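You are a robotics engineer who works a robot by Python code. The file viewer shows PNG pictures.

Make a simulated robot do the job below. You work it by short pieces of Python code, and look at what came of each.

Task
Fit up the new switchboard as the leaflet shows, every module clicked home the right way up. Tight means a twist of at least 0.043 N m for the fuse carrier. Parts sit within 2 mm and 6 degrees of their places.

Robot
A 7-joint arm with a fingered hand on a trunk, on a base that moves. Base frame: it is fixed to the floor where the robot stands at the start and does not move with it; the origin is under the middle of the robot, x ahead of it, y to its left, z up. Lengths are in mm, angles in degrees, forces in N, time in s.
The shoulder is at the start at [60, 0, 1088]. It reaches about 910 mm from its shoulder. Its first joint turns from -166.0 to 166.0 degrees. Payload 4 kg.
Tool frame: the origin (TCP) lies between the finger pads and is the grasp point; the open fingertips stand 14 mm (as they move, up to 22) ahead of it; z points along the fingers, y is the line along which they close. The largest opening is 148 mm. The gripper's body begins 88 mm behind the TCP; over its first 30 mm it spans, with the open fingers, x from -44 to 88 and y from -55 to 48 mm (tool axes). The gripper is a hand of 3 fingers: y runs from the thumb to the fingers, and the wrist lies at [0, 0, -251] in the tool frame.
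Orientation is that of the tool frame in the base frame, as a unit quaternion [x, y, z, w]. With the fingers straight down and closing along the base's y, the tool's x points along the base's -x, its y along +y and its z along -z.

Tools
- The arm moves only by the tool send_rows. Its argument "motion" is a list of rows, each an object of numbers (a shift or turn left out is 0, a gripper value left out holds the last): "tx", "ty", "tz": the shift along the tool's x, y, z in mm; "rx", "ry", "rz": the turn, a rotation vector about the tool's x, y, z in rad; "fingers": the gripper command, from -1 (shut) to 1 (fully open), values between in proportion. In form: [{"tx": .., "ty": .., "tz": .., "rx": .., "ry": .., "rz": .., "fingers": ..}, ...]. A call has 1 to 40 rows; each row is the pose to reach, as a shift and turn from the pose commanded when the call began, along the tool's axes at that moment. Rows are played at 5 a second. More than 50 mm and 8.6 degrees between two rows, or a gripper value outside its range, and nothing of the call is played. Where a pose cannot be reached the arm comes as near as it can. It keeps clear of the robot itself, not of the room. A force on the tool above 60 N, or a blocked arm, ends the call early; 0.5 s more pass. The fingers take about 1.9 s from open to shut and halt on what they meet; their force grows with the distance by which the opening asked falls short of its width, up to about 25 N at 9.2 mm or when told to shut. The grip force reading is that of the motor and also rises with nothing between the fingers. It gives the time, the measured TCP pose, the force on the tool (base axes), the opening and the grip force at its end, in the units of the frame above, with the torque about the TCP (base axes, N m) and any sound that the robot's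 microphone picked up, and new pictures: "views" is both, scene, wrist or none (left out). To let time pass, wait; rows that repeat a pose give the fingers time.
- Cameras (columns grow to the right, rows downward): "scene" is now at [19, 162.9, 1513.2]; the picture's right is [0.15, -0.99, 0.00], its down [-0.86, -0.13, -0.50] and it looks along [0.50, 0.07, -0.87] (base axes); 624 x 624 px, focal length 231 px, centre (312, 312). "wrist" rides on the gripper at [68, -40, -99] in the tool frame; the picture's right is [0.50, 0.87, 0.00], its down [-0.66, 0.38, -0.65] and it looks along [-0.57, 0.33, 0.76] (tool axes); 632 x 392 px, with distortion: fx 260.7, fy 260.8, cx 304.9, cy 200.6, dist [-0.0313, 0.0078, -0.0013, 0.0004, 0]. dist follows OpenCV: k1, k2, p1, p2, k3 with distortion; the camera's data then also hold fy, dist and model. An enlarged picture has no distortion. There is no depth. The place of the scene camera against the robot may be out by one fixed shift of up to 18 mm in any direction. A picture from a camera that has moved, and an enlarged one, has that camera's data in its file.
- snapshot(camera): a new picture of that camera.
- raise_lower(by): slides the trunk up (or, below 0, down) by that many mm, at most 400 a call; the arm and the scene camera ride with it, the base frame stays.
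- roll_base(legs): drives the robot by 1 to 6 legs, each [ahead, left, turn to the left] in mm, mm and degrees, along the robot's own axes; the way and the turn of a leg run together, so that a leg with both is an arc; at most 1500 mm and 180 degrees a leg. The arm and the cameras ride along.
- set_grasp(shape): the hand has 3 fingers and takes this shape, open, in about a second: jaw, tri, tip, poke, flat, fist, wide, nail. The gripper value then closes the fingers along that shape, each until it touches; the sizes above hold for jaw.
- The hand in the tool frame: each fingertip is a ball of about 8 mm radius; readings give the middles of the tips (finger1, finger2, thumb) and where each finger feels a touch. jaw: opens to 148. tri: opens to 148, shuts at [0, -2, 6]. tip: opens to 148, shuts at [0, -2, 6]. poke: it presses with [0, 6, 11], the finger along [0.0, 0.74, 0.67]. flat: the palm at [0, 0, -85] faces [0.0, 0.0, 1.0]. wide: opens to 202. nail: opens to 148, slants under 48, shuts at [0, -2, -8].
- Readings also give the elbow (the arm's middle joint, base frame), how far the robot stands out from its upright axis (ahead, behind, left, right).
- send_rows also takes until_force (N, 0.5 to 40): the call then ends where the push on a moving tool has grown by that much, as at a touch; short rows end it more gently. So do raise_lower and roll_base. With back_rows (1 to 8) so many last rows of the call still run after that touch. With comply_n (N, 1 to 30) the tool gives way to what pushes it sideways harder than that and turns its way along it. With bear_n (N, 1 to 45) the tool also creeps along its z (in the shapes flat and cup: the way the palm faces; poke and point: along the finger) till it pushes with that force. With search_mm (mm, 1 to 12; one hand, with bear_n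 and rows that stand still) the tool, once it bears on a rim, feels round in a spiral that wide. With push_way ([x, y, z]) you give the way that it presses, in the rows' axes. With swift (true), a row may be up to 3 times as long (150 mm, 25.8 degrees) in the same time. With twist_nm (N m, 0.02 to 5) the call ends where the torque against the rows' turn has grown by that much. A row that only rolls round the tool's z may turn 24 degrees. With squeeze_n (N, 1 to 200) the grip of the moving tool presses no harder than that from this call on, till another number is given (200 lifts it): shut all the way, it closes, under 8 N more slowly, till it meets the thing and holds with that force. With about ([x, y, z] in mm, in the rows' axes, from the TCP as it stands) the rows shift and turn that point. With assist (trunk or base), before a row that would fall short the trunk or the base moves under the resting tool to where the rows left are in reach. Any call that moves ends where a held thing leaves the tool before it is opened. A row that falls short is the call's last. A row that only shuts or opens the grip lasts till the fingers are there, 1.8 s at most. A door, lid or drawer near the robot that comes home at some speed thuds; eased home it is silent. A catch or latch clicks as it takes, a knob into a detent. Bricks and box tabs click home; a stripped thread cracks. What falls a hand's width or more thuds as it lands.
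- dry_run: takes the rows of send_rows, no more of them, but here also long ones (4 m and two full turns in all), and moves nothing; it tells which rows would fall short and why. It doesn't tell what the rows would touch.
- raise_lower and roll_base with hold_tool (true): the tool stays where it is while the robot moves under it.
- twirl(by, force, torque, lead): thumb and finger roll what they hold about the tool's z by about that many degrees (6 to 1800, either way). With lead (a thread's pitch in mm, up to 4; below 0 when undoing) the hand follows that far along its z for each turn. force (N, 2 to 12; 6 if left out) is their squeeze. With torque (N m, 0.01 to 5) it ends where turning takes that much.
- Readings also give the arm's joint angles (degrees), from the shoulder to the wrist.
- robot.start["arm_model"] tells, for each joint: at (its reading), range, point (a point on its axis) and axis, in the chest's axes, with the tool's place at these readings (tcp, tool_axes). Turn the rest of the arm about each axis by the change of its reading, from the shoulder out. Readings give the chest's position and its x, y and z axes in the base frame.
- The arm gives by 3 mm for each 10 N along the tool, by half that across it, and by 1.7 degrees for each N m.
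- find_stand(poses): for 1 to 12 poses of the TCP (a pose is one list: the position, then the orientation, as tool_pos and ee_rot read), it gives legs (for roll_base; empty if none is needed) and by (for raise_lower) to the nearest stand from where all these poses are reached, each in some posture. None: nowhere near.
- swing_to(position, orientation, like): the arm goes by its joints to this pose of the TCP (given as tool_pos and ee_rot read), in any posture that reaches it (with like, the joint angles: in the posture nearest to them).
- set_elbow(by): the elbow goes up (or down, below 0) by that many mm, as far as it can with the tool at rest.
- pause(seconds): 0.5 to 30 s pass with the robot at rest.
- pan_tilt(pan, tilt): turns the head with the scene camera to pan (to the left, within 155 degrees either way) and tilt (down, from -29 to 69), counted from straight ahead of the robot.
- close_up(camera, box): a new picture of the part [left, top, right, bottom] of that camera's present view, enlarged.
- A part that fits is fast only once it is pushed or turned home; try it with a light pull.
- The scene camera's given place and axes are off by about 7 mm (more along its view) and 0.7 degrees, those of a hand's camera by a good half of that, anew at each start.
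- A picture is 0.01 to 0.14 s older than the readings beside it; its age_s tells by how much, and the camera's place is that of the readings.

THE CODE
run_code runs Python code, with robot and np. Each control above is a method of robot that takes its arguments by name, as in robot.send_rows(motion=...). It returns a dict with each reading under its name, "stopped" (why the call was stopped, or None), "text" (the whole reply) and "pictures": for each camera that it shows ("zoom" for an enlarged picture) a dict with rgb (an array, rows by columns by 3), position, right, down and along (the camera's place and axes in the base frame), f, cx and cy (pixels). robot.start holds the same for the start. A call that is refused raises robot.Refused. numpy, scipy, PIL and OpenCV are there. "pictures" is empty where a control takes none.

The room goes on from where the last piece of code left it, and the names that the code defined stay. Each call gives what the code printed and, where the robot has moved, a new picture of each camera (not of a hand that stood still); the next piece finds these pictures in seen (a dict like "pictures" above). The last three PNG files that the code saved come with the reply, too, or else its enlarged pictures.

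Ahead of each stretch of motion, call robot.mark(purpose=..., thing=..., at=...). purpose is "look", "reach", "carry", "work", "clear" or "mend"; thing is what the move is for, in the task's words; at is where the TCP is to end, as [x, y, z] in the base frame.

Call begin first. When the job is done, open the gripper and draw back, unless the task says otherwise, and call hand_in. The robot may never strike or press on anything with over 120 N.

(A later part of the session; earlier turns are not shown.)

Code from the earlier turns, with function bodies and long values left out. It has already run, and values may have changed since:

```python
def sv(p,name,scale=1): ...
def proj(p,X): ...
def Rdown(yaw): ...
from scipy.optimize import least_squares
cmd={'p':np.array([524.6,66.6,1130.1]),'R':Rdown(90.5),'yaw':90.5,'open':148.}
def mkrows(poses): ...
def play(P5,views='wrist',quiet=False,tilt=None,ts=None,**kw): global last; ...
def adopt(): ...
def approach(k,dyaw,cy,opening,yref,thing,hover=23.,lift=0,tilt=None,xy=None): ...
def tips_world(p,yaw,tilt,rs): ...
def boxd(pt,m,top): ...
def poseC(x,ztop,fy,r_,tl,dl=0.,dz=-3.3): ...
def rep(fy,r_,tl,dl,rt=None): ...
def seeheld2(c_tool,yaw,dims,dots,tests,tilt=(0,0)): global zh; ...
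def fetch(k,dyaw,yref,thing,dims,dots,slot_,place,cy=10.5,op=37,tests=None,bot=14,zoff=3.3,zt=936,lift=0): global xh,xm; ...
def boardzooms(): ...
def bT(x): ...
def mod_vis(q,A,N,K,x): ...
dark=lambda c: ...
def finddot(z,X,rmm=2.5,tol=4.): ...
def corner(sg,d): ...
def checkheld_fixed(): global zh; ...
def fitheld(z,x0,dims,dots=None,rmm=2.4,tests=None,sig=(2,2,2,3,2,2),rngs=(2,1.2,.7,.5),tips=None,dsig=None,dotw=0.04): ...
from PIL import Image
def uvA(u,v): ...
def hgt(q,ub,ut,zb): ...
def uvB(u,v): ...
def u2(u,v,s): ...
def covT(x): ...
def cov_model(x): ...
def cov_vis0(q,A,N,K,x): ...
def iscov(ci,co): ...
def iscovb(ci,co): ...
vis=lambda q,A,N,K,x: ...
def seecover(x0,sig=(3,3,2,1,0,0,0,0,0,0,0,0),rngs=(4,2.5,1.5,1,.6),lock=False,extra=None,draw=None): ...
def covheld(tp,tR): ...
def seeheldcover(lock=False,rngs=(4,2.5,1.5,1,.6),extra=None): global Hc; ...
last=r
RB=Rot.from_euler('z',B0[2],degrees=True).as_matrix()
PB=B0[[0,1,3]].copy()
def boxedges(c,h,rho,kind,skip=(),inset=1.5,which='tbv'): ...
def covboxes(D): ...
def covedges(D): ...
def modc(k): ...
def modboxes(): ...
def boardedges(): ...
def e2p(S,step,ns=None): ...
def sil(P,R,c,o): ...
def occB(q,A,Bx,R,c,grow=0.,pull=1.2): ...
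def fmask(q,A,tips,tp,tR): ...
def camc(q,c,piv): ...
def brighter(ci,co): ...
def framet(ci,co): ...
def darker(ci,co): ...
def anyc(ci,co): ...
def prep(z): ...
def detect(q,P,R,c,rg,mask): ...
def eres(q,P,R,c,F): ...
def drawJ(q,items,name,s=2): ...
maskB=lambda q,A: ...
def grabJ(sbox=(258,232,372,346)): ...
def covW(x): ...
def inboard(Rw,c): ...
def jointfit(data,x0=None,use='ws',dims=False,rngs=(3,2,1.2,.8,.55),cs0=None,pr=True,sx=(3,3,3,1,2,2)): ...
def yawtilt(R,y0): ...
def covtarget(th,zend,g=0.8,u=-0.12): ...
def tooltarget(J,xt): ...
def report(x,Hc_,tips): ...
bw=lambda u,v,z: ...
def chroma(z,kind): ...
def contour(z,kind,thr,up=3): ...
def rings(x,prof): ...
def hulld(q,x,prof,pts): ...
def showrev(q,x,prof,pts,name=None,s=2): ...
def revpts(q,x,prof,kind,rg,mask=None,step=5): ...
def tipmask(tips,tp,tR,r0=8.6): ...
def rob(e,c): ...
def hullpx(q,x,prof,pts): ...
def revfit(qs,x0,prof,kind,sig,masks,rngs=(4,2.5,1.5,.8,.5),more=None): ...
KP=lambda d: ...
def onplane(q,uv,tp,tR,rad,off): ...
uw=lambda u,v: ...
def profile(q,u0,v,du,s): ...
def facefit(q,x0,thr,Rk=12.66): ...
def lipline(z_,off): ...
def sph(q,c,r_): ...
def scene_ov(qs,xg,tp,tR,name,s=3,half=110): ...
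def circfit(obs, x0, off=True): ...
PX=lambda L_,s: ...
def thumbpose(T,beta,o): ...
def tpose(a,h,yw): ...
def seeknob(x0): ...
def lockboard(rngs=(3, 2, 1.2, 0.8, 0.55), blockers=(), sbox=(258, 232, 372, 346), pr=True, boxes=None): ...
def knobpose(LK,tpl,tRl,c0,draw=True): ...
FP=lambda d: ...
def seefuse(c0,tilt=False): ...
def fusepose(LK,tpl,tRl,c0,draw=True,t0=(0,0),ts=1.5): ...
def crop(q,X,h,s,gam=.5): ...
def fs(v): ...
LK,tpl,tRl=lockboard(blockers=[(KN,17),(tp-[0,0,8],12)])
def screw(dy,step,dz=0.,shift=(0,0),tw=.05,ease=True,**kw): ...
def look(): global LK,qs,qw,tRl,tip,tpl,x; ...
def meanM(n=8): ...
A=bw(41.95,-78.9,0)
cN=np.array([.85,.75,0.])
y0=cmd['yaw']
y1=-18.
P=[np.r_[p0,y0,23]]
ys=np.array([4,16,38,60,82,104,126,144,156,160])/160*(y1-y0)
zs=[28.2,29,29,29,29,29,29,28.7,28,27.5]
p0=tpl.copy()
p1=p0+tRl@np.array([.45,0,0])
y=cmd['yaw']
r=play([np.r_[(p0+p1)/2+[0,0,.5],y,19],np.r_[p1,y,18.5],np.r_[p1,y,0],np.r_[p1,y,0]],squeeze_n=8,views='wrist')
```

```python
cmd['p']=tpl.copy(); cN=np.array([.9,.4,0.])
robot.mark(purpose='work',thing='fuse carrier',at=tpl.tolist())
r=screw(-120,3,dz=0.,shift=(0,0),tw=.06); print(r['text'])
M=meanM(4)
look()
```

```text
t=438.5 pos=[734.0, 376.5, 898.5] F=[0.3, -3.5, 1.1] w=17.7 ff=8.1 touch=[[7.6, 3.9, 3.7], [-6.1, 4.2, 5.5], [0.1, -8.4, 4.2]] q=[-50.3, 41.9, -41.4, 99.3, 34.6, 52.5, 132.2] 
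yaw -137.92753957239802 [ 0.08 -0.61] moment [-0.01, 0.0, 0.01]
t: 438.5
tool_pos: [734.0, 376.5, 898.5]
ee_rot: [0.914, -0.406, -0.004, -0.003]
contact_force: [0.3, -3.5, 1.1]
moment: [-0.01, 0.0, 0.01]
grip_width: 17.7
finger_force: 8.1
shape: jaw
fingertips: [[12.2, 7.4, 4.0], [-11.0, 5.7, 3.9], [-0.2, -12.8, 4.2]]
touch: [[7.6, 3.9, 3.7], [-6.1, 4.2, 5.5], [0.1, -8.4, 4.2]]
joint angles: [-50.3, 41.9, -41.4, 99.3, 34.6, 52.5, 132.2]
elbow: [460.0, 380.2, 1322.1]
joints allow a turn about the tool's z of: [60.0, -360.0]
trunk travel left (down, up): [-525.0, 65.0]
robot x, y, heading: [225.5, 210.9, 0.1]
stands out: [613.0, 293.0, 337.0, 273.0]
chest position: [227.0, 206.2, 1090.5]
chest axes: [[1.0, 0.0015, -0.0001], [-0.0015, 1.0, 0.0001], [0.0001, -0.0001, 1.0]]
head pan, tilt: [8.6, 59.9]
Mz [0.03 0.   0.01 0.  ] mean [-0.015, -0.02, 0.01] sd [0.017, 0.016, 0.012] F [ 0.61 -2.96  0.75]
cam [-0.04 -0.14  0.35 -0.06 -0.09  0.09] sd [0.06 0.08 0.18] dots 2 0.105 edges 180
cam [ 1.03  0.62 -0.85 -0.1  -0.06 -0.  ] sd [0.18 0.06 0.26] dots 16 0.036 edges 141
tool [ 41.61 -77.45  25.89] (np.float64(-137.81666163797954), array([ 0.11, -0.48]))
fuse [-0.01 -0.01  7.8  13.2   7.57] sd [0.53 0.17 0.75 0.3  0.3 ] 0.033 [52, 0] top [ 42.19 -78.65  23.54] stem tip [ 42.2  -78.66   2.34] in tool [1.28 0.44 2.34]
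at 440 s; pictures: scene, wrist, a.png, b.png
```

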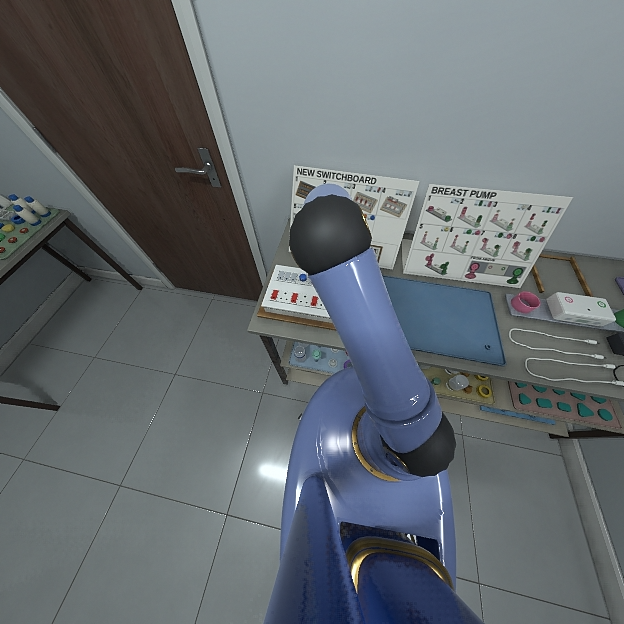

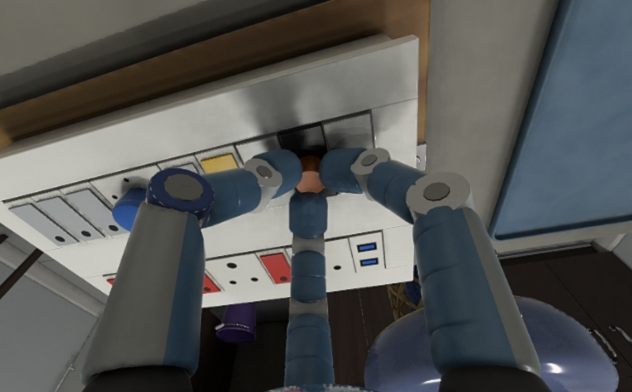

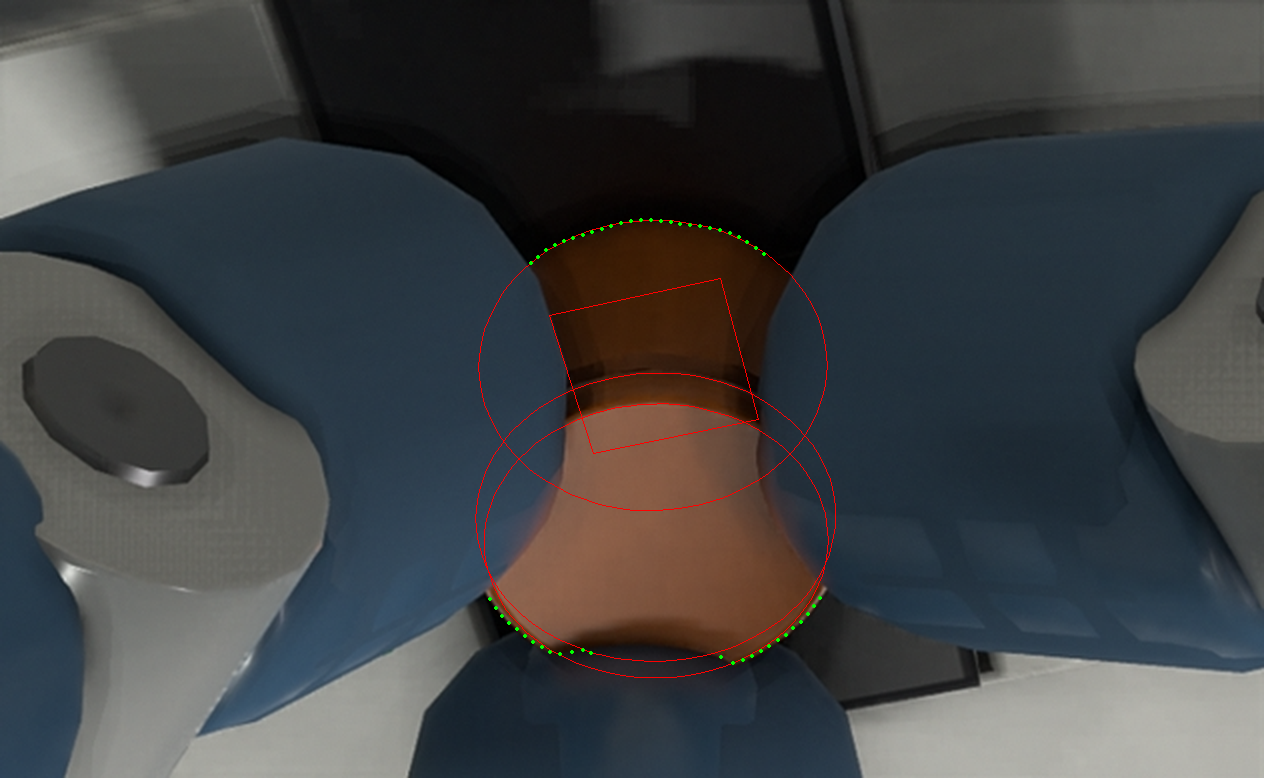

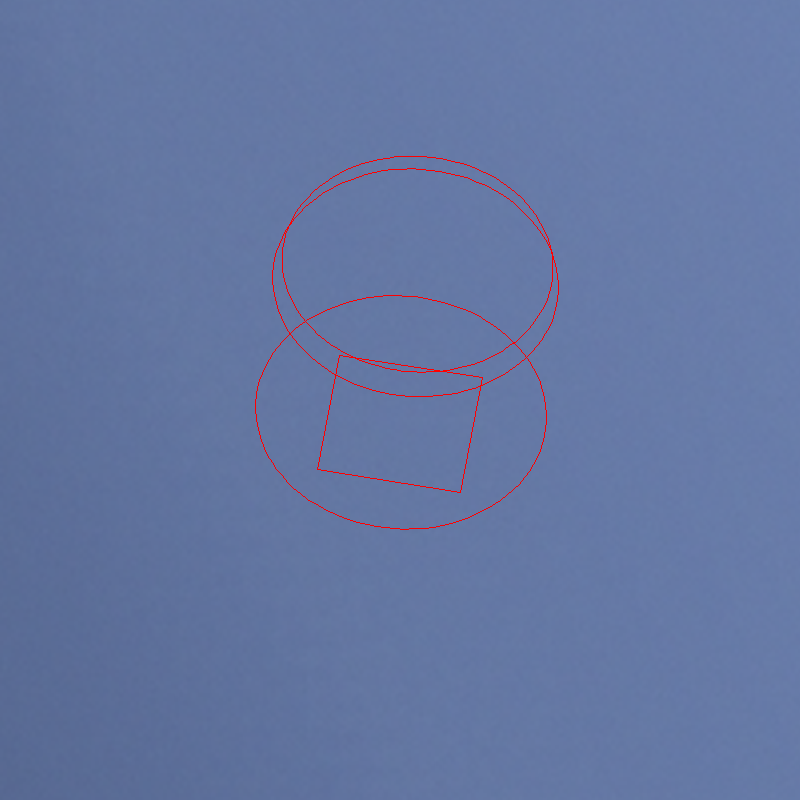

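```python
def zonly(axis=(42.2,-79.05),z0=23.):
    zk=robot.close_up(camera='wrist',box=[255,137,361,203])['pictures']['zoom']; q=camc(prep(zk),*LK[0]); m=tipmask(last['fingertips'],tpl,tRl,r0=9.6)
    x,pts,sd,med=revfit([q],np.r_[bw(*axis,z0),0,0,7.8,13.18,7.57],FP,'F',[.08,.08,2,0,0,0,0,0],[m],rngs=(1.5,.8,.5))
    print('top',RB.T@(x[:3]-PB),sd[:3],med); return q,x,pts
q,x1,pts=zonly()
g=np.clip((q['rgb']/255.)**.45*255,0,255).astype(np.uint8); Image.fromarray(g).resize((g.shape[1]*2,g.shape[0]*2),Image.LANCZOS).save('a.png')
print(RB.T@(q['position']-PB))
sv(robot.close_up(camera='wrist',box=[200,90,420,226])['pictures']['zoom'],'b.png',2)
```

```text
top [ 42.21 -78.94  23.59] [0.08 0.07 0.16] 0.11629994055394836
[118.21 -96.1  125.49]
at 440 s; pictures: a.png, b.png
```

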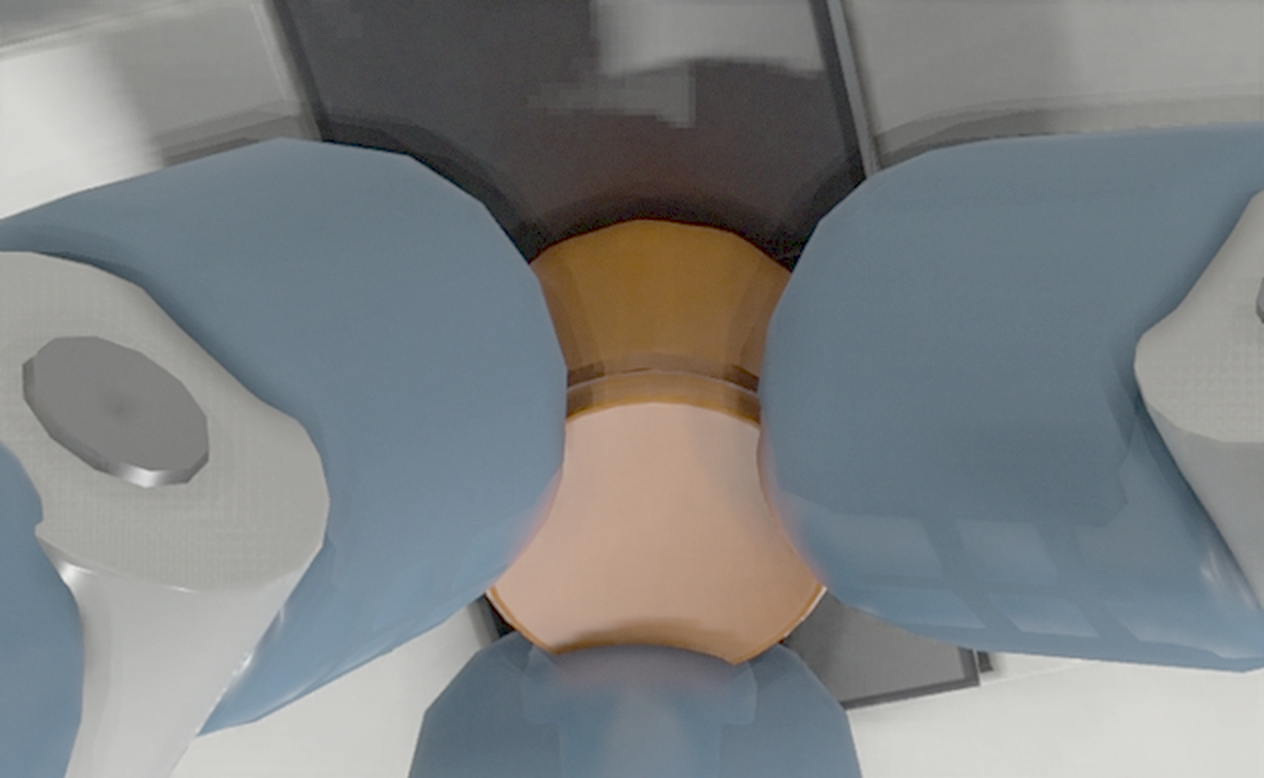

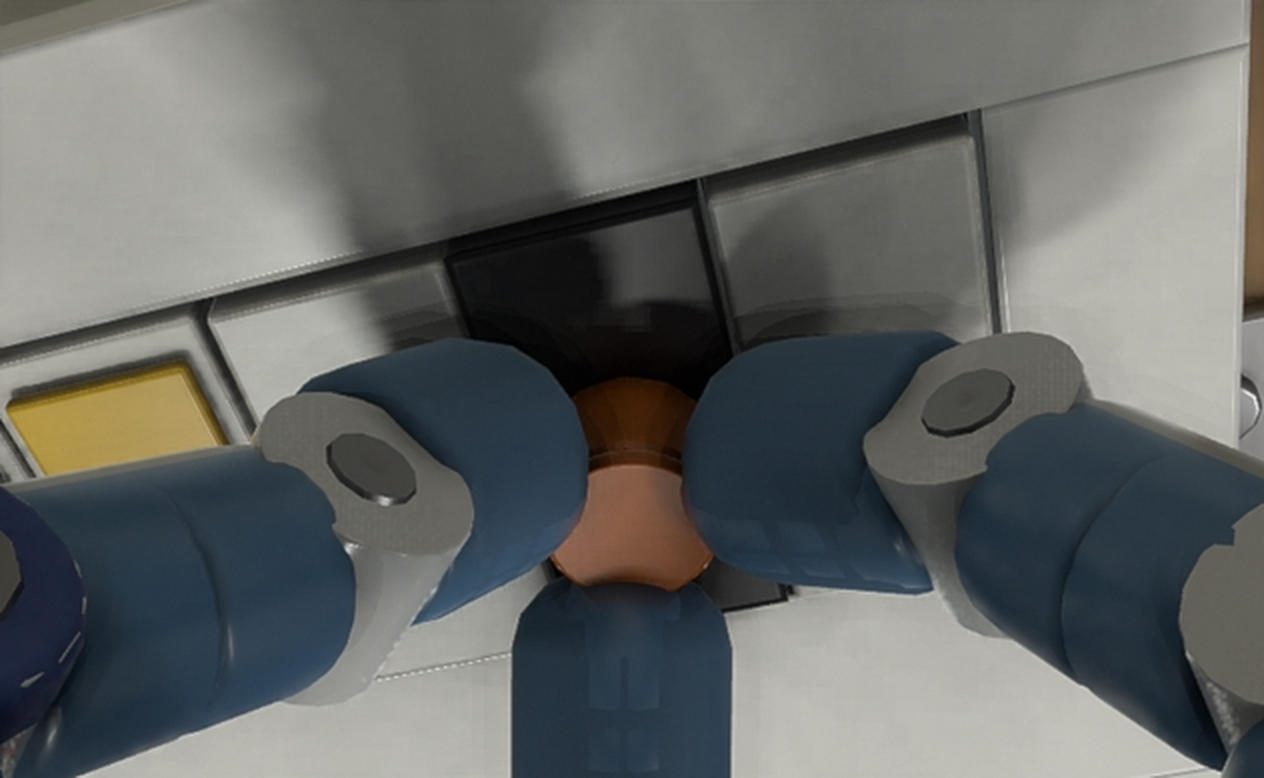

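```python
def phase(n=4,draw=True):
    out=[]
    for k in range(n):
        zk=robot.close_up(camera='wrist',box=[255,137,361,203])['pictures']['zoom']; q=camc(prep(zk),*LK[0]); f=q['_f']; o=f[...,0]-f[...,2]
        cen=bw(42.2,-79,10.3); az0=np.arctan2(*(q['position']-cen)[1::-1]); P=[]
        from scipy.ndimage import map_coordinates as mc
        for a in np.radians(np.arange(-38,38.1,1)):
            rr=np.linspace(6.2,9.6,69); X=cen+np.outer(rr,[np.cos(az0+a),np.sin(az0+a),0]); uv=proj(q,X); s=mc(o,[uv[:,1],uv[:,0]],order=1)
            hi,lo=s[:10].mean(),s[-10:].mean(); i=np.where((s[:-1]>=(hi+lo)/2)&(s[1:]<(hi+lo)/2))[0]
            if hi-lo>12 and lo>-8 and len(i): i=i[-1]; t=(s[i]-(hi+lo)/2)/(s[i]-s[i+1]); P.append(X[i,:2]+t*(X[i+1,:2]-X[i,:2]))
        P=np.array(P); best=None
        for ph in np.arange(0,30,1.):
            def fr(v):
                d=P-v[:2]; an=np.degrees(np.arctan2(d[:,1],d[:,0])); return np.r_[(np.hypot(*d.T)*np.cos(np.radians((an-ph)%30-15))-v[2]*np.cos(np.radians(15)))/.03,(v[2]-7.95)/.15]
            s=least_squares(fr,[*cen[:2],7.95],loss='soft_l1')
            if best is None or s.cost<best[0]: best=(s.cost,ph,s.x)
        out.append(best[1]); 
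    print('vertex azimuth mod 30:',out,'rel. to tool',[(p-cmd['yaw'])%30 for p in out],'cost',round(best[0],1),len(P),'centre',RB.T@(np.r_[best[2][:2],0]-PB),best[2][2])
    if draw:
        g=np.clip((q['rgb']/255.)**.45*255,0,255).astype(np.uint8); Image.fromarray(g[80:250,220:440]).resize((220*5,170*5),Image.LANCZOS).save('c.png')
    return out
ph0=phase()
```

```text
vertex azimuth mod 30: [np.float64(17.0), np.float64(18.0), np.float64(18.0), np.float64(18.0)] rel. to tool [np.float64(5.0), np.float64(6.0), np.float64(6.0), np.float64(6.0)] cost 44.8 77 centre [  41.92  -78.66 -871.81] 7.963812997831602
at 440 s; pictures: c.png
```

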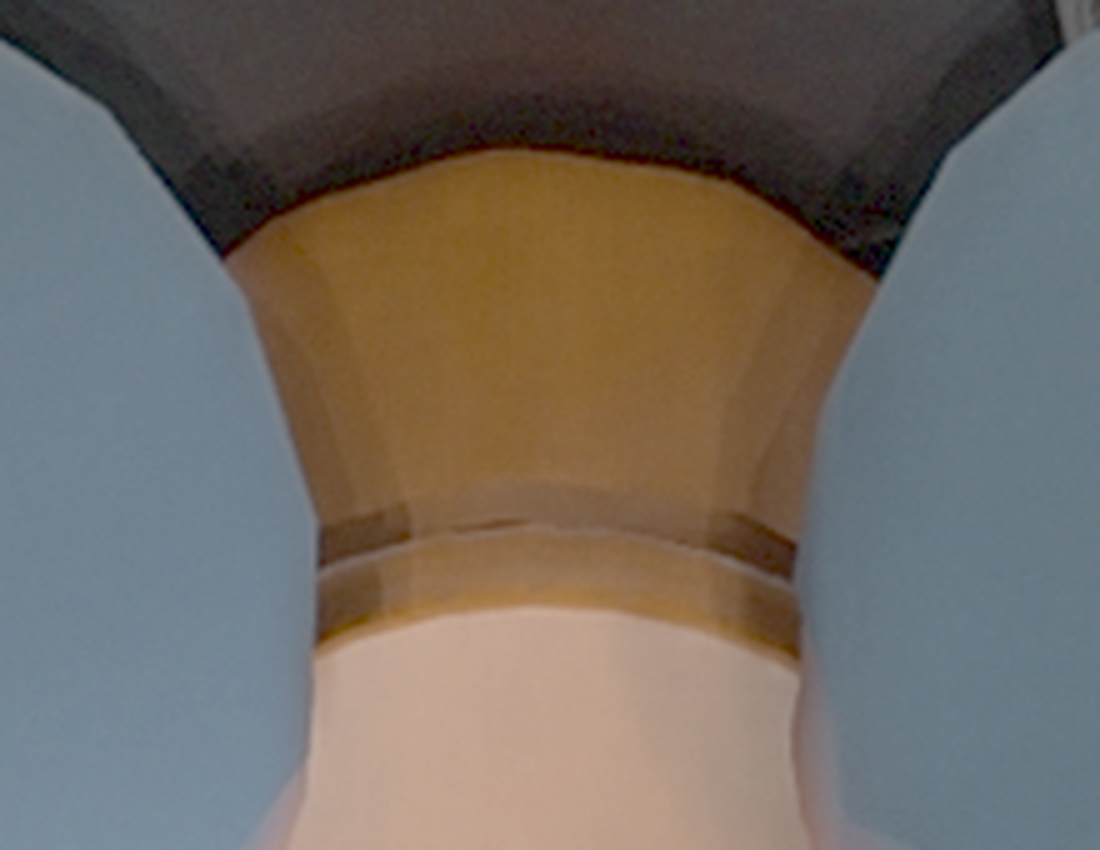

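```python
robot.mark(purpose='work',thing='fuse carrier',at=tpl.tolist())
r=screw(-15,3,dz=0.,shift=(0,-.5),tw=.06); print(r['text'])
M=meanM(4)
look(); ph1=phase()
```

```text
t=442.0 pos=[733.4, 375.6, 897.7] F=[0.9, 0.0, 2.7] w=18.8 ff=7.4 touch=[[7.4, 3.0, 4.1], [-6.3, 4.9, 4.7], [0.1, -7.8, 5.1]] q=[-52.5, 43.2, -44.6, 99.5, 37.3, 53.3, 145.3] 
yaw -152.9551586088563 [-0.05 -0.43] moment [0.02, 0.0, 0.01]
t: 442.0
tool_pos: [733.4, 375.6, 897.7]
ee_rot: [0.853, -0.522, -0.002, -0.001]
contact_force: [0.9, 0.0, 2.7]
moment: [0.02, 0.0, 0.01]
grip_width: 18.8
finger_force: 7.4
shape: jaw
fingertips: [[11.4, 7.4, 3.8], [-9.5, 7.3, 3.9], [-0.2, -12.8, 4.2]]
touch: [[7.4, 3.0, 4.1], [-6.3, 4.9, 4.7], [0.1, -7.8, 5.1]]
joint angles: [-52.5, 43.2, -44.6, 99.5, 37.3, 53.3, 145.3]
elbow: [456.7, 390.6, 1320.5]
joints allow a turn about the tool's z of: [40.0, -360.0]
trunk travel left (down, up): [-525.0, 65.0]
robot x, y, heading: [225.5, 210.9, 0.1]
stands out: [602.0, 293.0, 338.0, 273.0]
chest position: [226.8, 206.4, 1090.5]
chest axes: [[1.0, 0.0016, 0.0001], [-0.0016, 1.0, 0.0], [-0.0001, 0.0, 1.0]]
head pan, tilt: [8.6, 59.9]
Mz [ 0.03  0.   -0.01  0.02] mean [-0.01, -0.008, 0.01] sd [0.012, 0.013, 0.016] F [-0.08 -0.86  1.86]
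cam [-0.27  0.79 -0.78 -0.04 -0.18  0.02] sd [0.05 0.05 0.11] dots 7 0.078 edges 154
cam [ 1.07  0.64 -0.92 -0.09 -0.07 -0.  ] sd [0.21 0.08 0.32] dots 13 0.047 edges 122
tool [ 41.52 -78.11  25.59] (np.float64(-152.87578385859948), array([ 0.09, -0.33]))
fuse [-0.   -0.01  7.81 13.2   7.56] sd [0.48 0.3  0.76 0.3  0.3 ] 0.032 [48, 0] top [ 42.16 -78.68  23.47] stem tip [ 42.17 -78.68   2.27] in tool [ 0.82 -0.27  2.11]
vertex azimuth mod 30: [np.float64(5.0), np.float64(6.0), np.float64(6.0), np.float64(5.0)] rel. to tool [np.float64(8.0), np.float64(9.0), np.float64(9.0), np.float64(8.0)] cost 40.8 77 centre [  41.81  -78.5  -871.81] 8.141464518437578
at 444 s; pictures: scene, wrist, a.png, b.png, c.png
```

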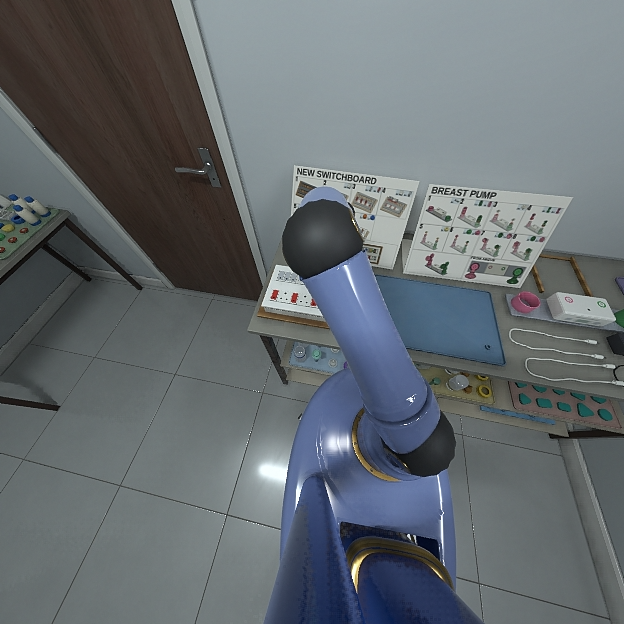

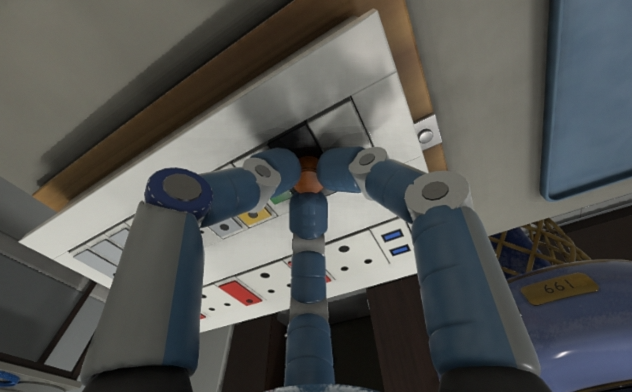

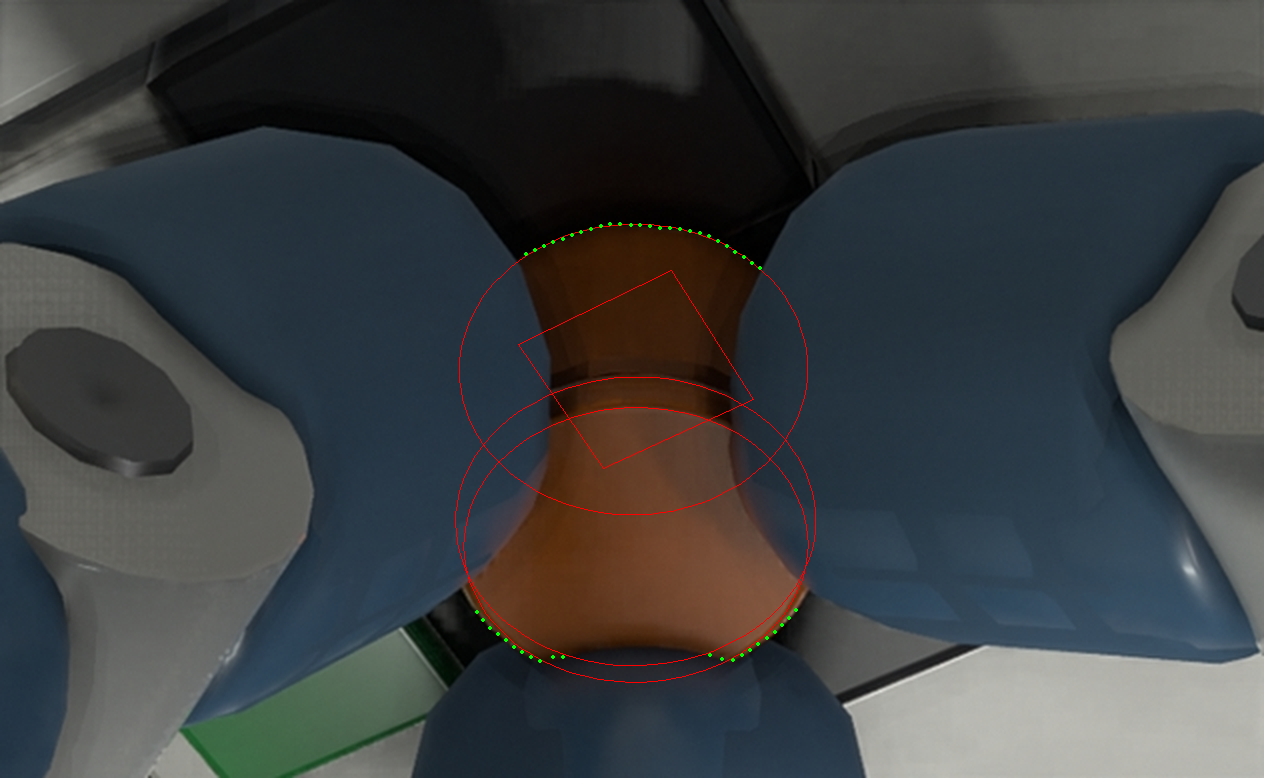

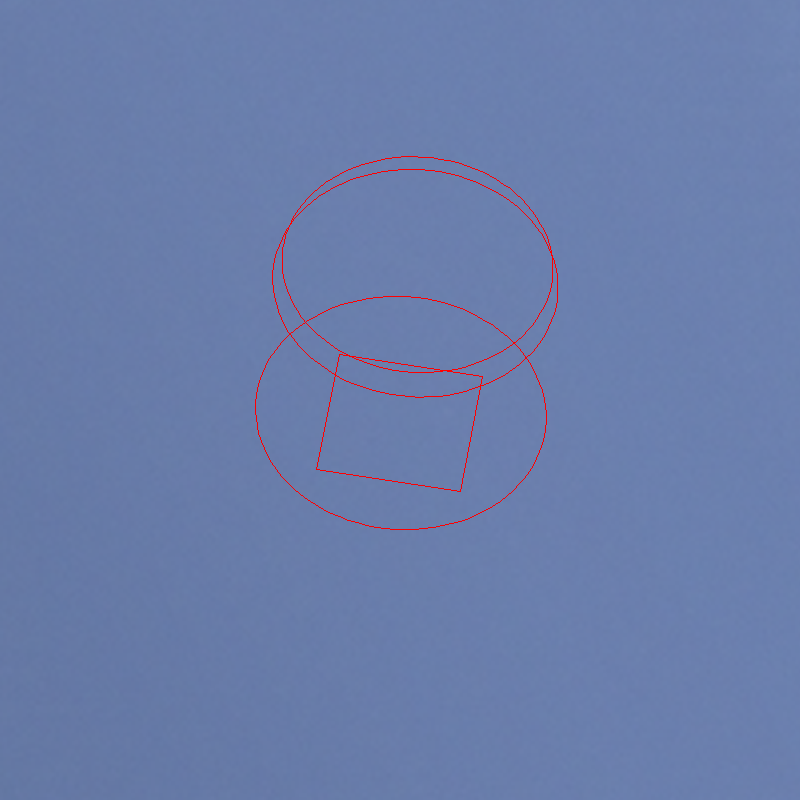

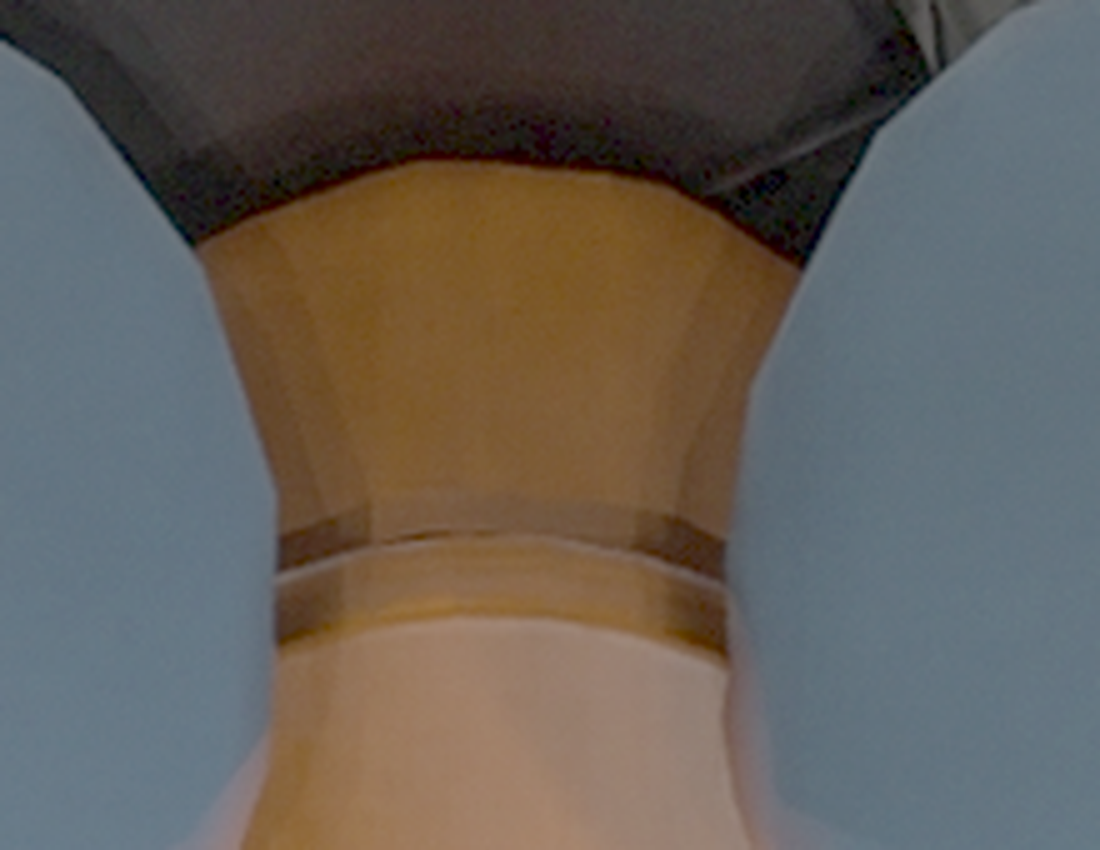

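```python
robot.mark(purpose='work',thing='fuse carrier',at=tpl.tolist())
r=screw(-36,3,dz=-.3,shift=(0,-.2),tw=.06); print(r['text'])
M=meanM(4)
look(); ph2=phase()
```

```text
t=446.9 pos=[733.7, 376.0, 898.2] F=[-0.2, -0.5, 1.9] w=17.4 ff=8.0 touch=[[6.7, 4.2, 4.7], [-6.1, 4.3, 4.9], [0.0, -7.9, 5.2]] q=[-60.8, 51.1, -59.1, 99.3, 50.7, 60.6, 172.3] 
yaw -188.92335578702557 [-0.32 -0.51] moment [0.01, 0.01, 0.01]
t: 446.9
tool_pos: [733.7, 376.0, 898.2]
ee_rot: [-0.65, 0.76, 0.004, 0.001]
contact_force: [-0.2, -0.5, 1.9]
moment: [0.01, 0.01, 0.01]
grip_width: 17.4
finger_force: 8.0
shape: jaw
fingertips: [[11.9, 6.3, 4.5], [-11.2, 5.9, 4.2], [-0.2, -12.8, 4.2]]
touch: [[6.7, 4.2, 4.7], [-6.1, 4.3, 4.9], [0.0, -7.9, 5.2]]
joint angles: [-60.8, 51.1, -59.1, 99.3, 50.7, 60.6, 172.3]
elbow: [446.9, 430.3, 1289.4]
joints allow a turn about the tool's z of: [10.0, -360.0]
trunk travel left (down, up): [-525.0, 65.0]
robot x, y, heading: [225.5, 210.9, 0.1]
stands out: [570.0, 293.0, 338.0, 273.0]
chest position: [226.7, 205.6, 1091.8]
chest axes: [[1.0, 0.0016, 0.0001], [-0.0016, 1.0, 0.0], [-0.0001, 0.0, 1.0]]
head pan, tilt: [8.6, 59.9]
Mz [0.03 0.01 0.03 0.03] mean [-0.025, -0.01, 0.025] sd [0.021, 0.016, 0.009] F [-0.05 -0.29  2.51]
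cam [-0.68  0.28 -0.33 -0.19  0.02  0.22] sd [0.06 0.04 0.13] dots 6 0.065 edges 165
numpy/_core/fromnumeric.py:3860: RuntimeWarning: Mean of empty slice.
  return _methods._mean(a, axis=axis, dtype=dtype,
numpy/_core/_methods.py:144: RuntimeWarning: invalid value encountered in scalar divide
  ret = ret.dtype.type(ret / rcount)
cam [ 0.77  0.34 -0.32 -0.12 -0.06 -0.02] sd [0.23 0.1  0.46] dots 0 nan edges 47
tool [ 42.06 -77.31  25.54] (np.float64(-188.65087247188347), array([-0.32, -0.27]))
fuse [-0.   -0.    7.8  13.2   7.56] sd [0.24 0.51 0.76 0.3  0.3 ] 0.033 [46, 0] top [ 42.22 -78.38  23.32] stem tip [ 42.22 -78.38   2.13] in tool [ 1.06 -0.28  2.21]
vertex azimuth mod 30: [np.float64(12.0), np.float64(12.0), np.float64(13.0), np.float64(12.0)] rel. to tool [np.float64(21.0), np.float64(21.0), np.float64(22.0), np.float64(21.0)] cost 30.6 77 centre [  42.1   -78.2  -871.81] 8.06397837487331
at 449 s; pictures: scene, wrist, a.png, b.png, c.png
```

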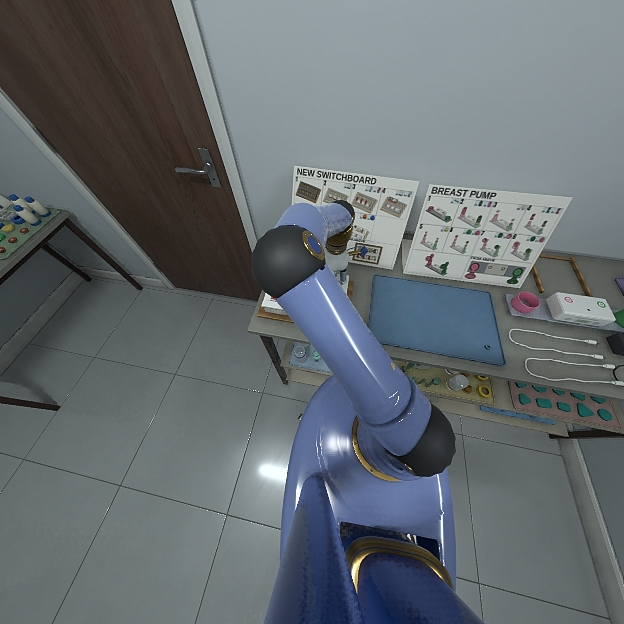

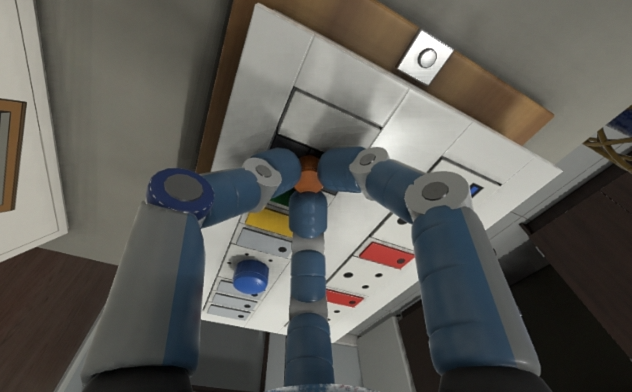

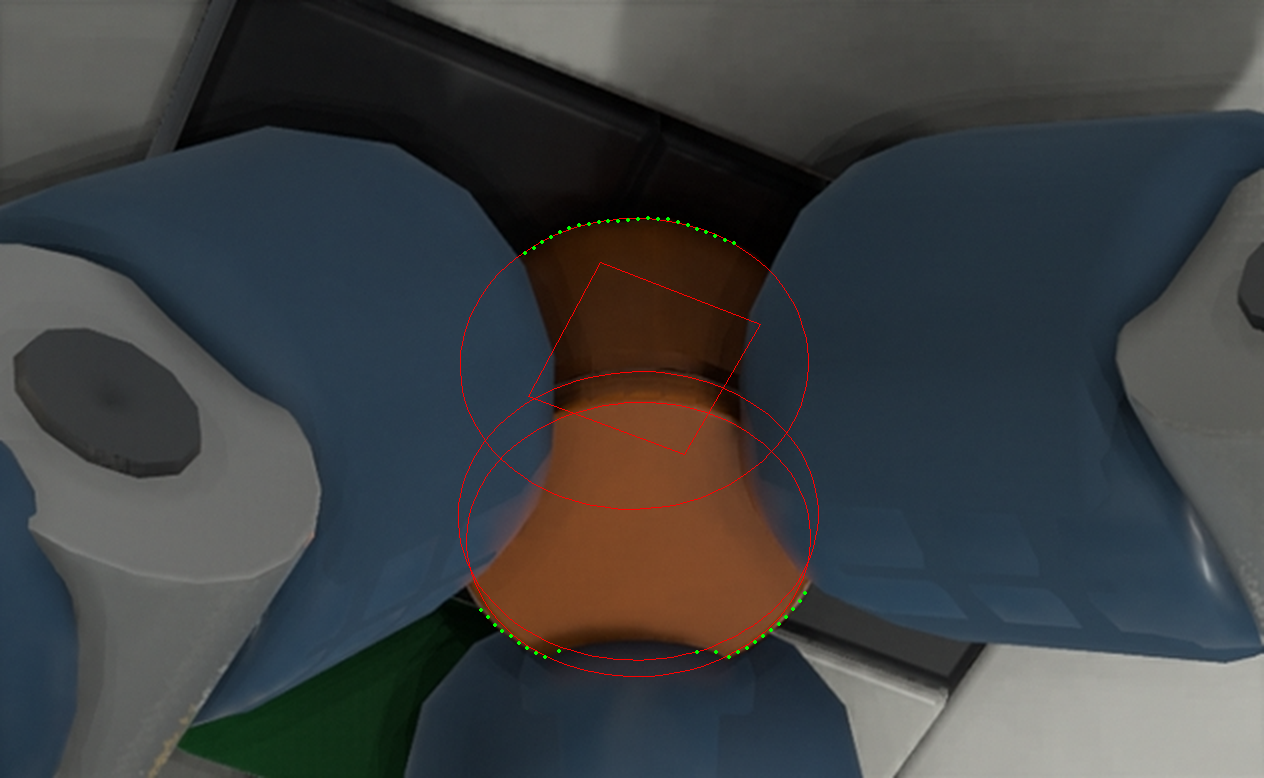

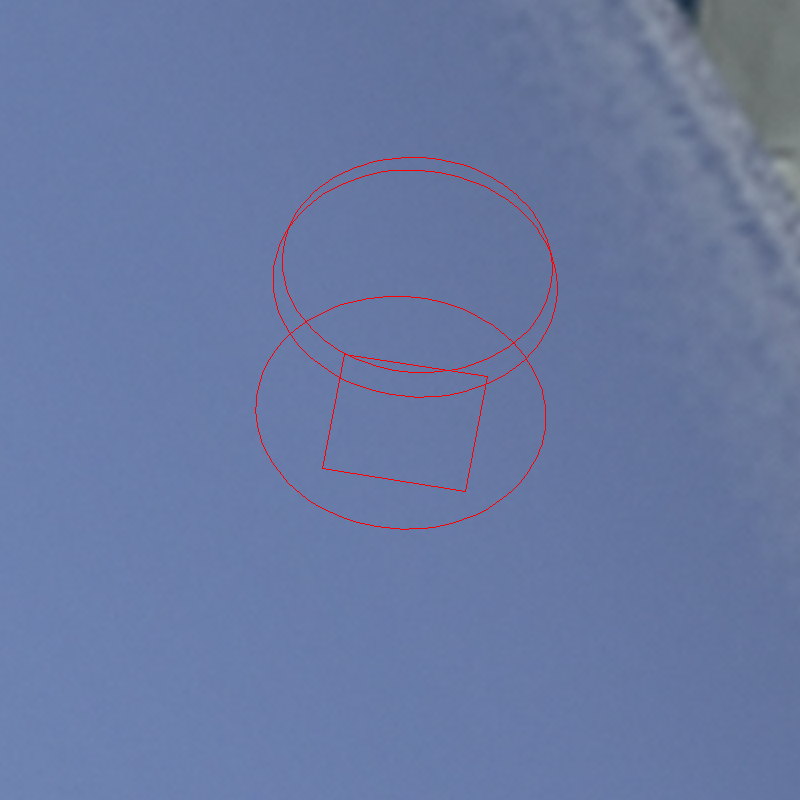

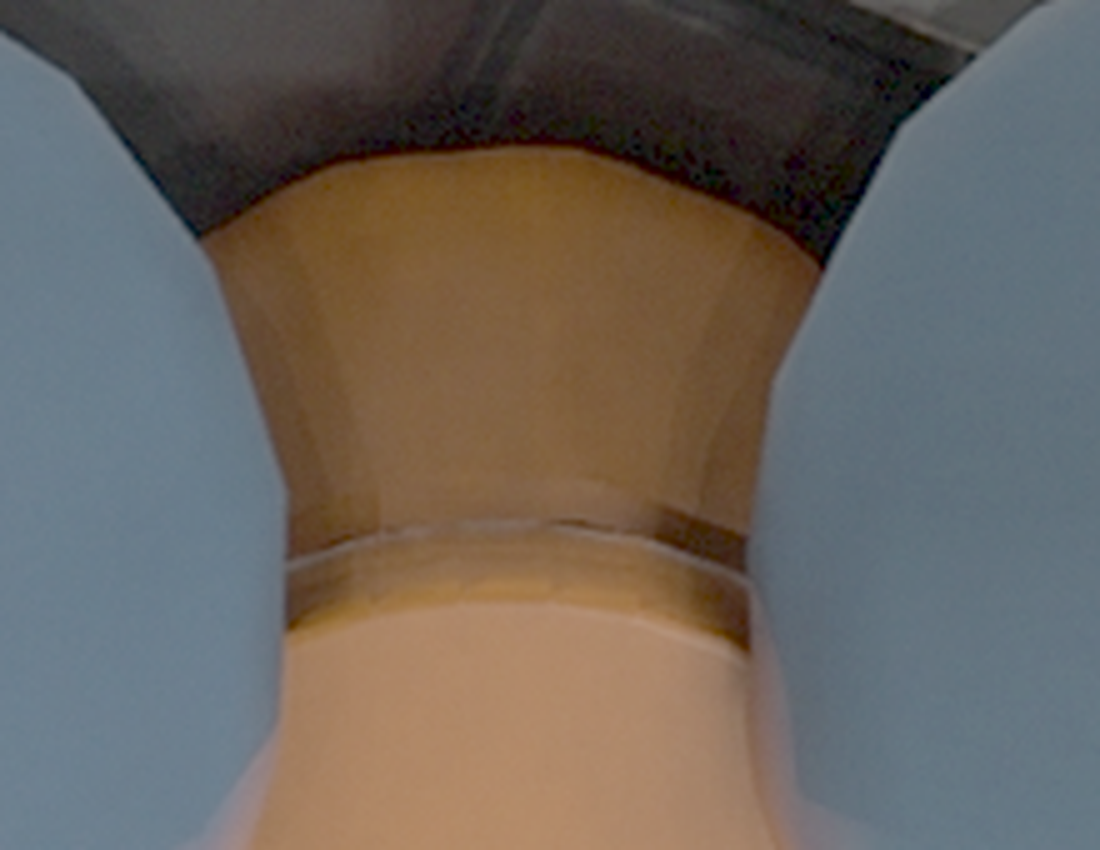

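```python
A=bw(42.15,-78.9,0); cN=np.array([.85,.4,0.])
cmd['p']=tpl.copy(); p0=tpl.copy(); y0=cmd['yaw']; y1=-22.
p1=A-Rdown(y1)@cN+RB@np.array([0,-.3,0]); p1[2]=PB[2]+26.8
robot.mark(purpose='reach',thing='fuse carrier',at=p1.tolist())
P=[np.r_[p0+[0,0,1.5],y0,23]]
ys=np.array([4,16,38,60,82,104,126,144,156,160])/160*(y1-y0)
zs=[28.4,29,29,29,29,29,29,28.5,27.5,26.8]
for a,z in zip(ys,zs):
    f=a/(y1-y0); p=p0+(p1-p0)*f; p[2]=PB[2]+z; P.append(np.r_[p,y0+a,23])
r=play(P,views='wrist'); print(r['text'])
ztop=23.2; look(); ph3=phase()
```

```text
t=451.6 pos=[733.8, 373.6, 897.1] F=[-0.2, 0.1, -0.3] w=23.0 ff=0.1 touch=None q=[-37.0, 36.4, -22.5, 99.5, 18.3, 47.9, 28.1] 
t: 451.6
tool_pos: [733.8, 373.6, 897.1]
ee_rot: [0.828, 0.56, -0.001, -0.003]
contact_force: [-0.2, 0.1, -0.3]
moment: [0.04, 0.0, -0.01]
grip_width: 23.0
finger_force: 0.1
shape: jaw
fingertips: [[15.1, 9.4, 5.6], [-15.6, 8.3, 6.1], [-0.2, -18.6, 5.8]]
joint angles: [-37.0, 36.4, -22.5, 99.5, 18.3, 47.9, 28.1]
elbow: [477.5, 332.2, 1340.3]
joints allow a turn about the tool's z of: [170.0, -260.0]
trunk travel left (down, up): [-525.0, 65.0]
robot x, y, heading: [225.5, 210.9, 0.1]
stands out: [562.0, 293.0, 338.0, 273.0]
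chest position: [226.5, 205.6, 1089.8]
chest axes: [[1.0, 0.0015, -0.0002], [-0.0015, 1.0, -0.0002], [0.0002, 0.0002, 1.0]]
head pan, tilt: [8.6, 59.9]
cam [ 0.13  0.42  0.25 -0.02 -0.05  0.17] sd [0.06 0.08 0.07] dots 4 0.029 edges 78
cam [ 0.65  0.39 -0.37 -0.12 -0.03 -0.02] sd [0.12 0.04 0.17] dots 20 0.049 edges 213
tool [ 41.12 -80.75  26.13] (np.float64(-21.70813158449438), array([0.22, 0.11]))
fuse [ 0.05  0.05  7.87 13.18  7.57] sd [0.06 0.07 0.14 0.29 0.28] 0.053 [111, 38] top [ 42.35 -79.02  22.82] stem tip [ 42.33 -79.     1.64] in tool [2.03 0.62 3.3 ]
vertex azimuth mod 30: [np.float64(11.0), np.float64(11.0), np.float64(11.0), np.float64(11.0)] rel. to tool [np.float64(3.0), np.float64(3.0), np.float64(3.0), np.float64(3.0)] cost 48.8 77 centre [  42.24  -78.22 -871.81] 7.451246737817208
at 452 s; pictures: scene, wrist, a.png, b.png, c.png
```

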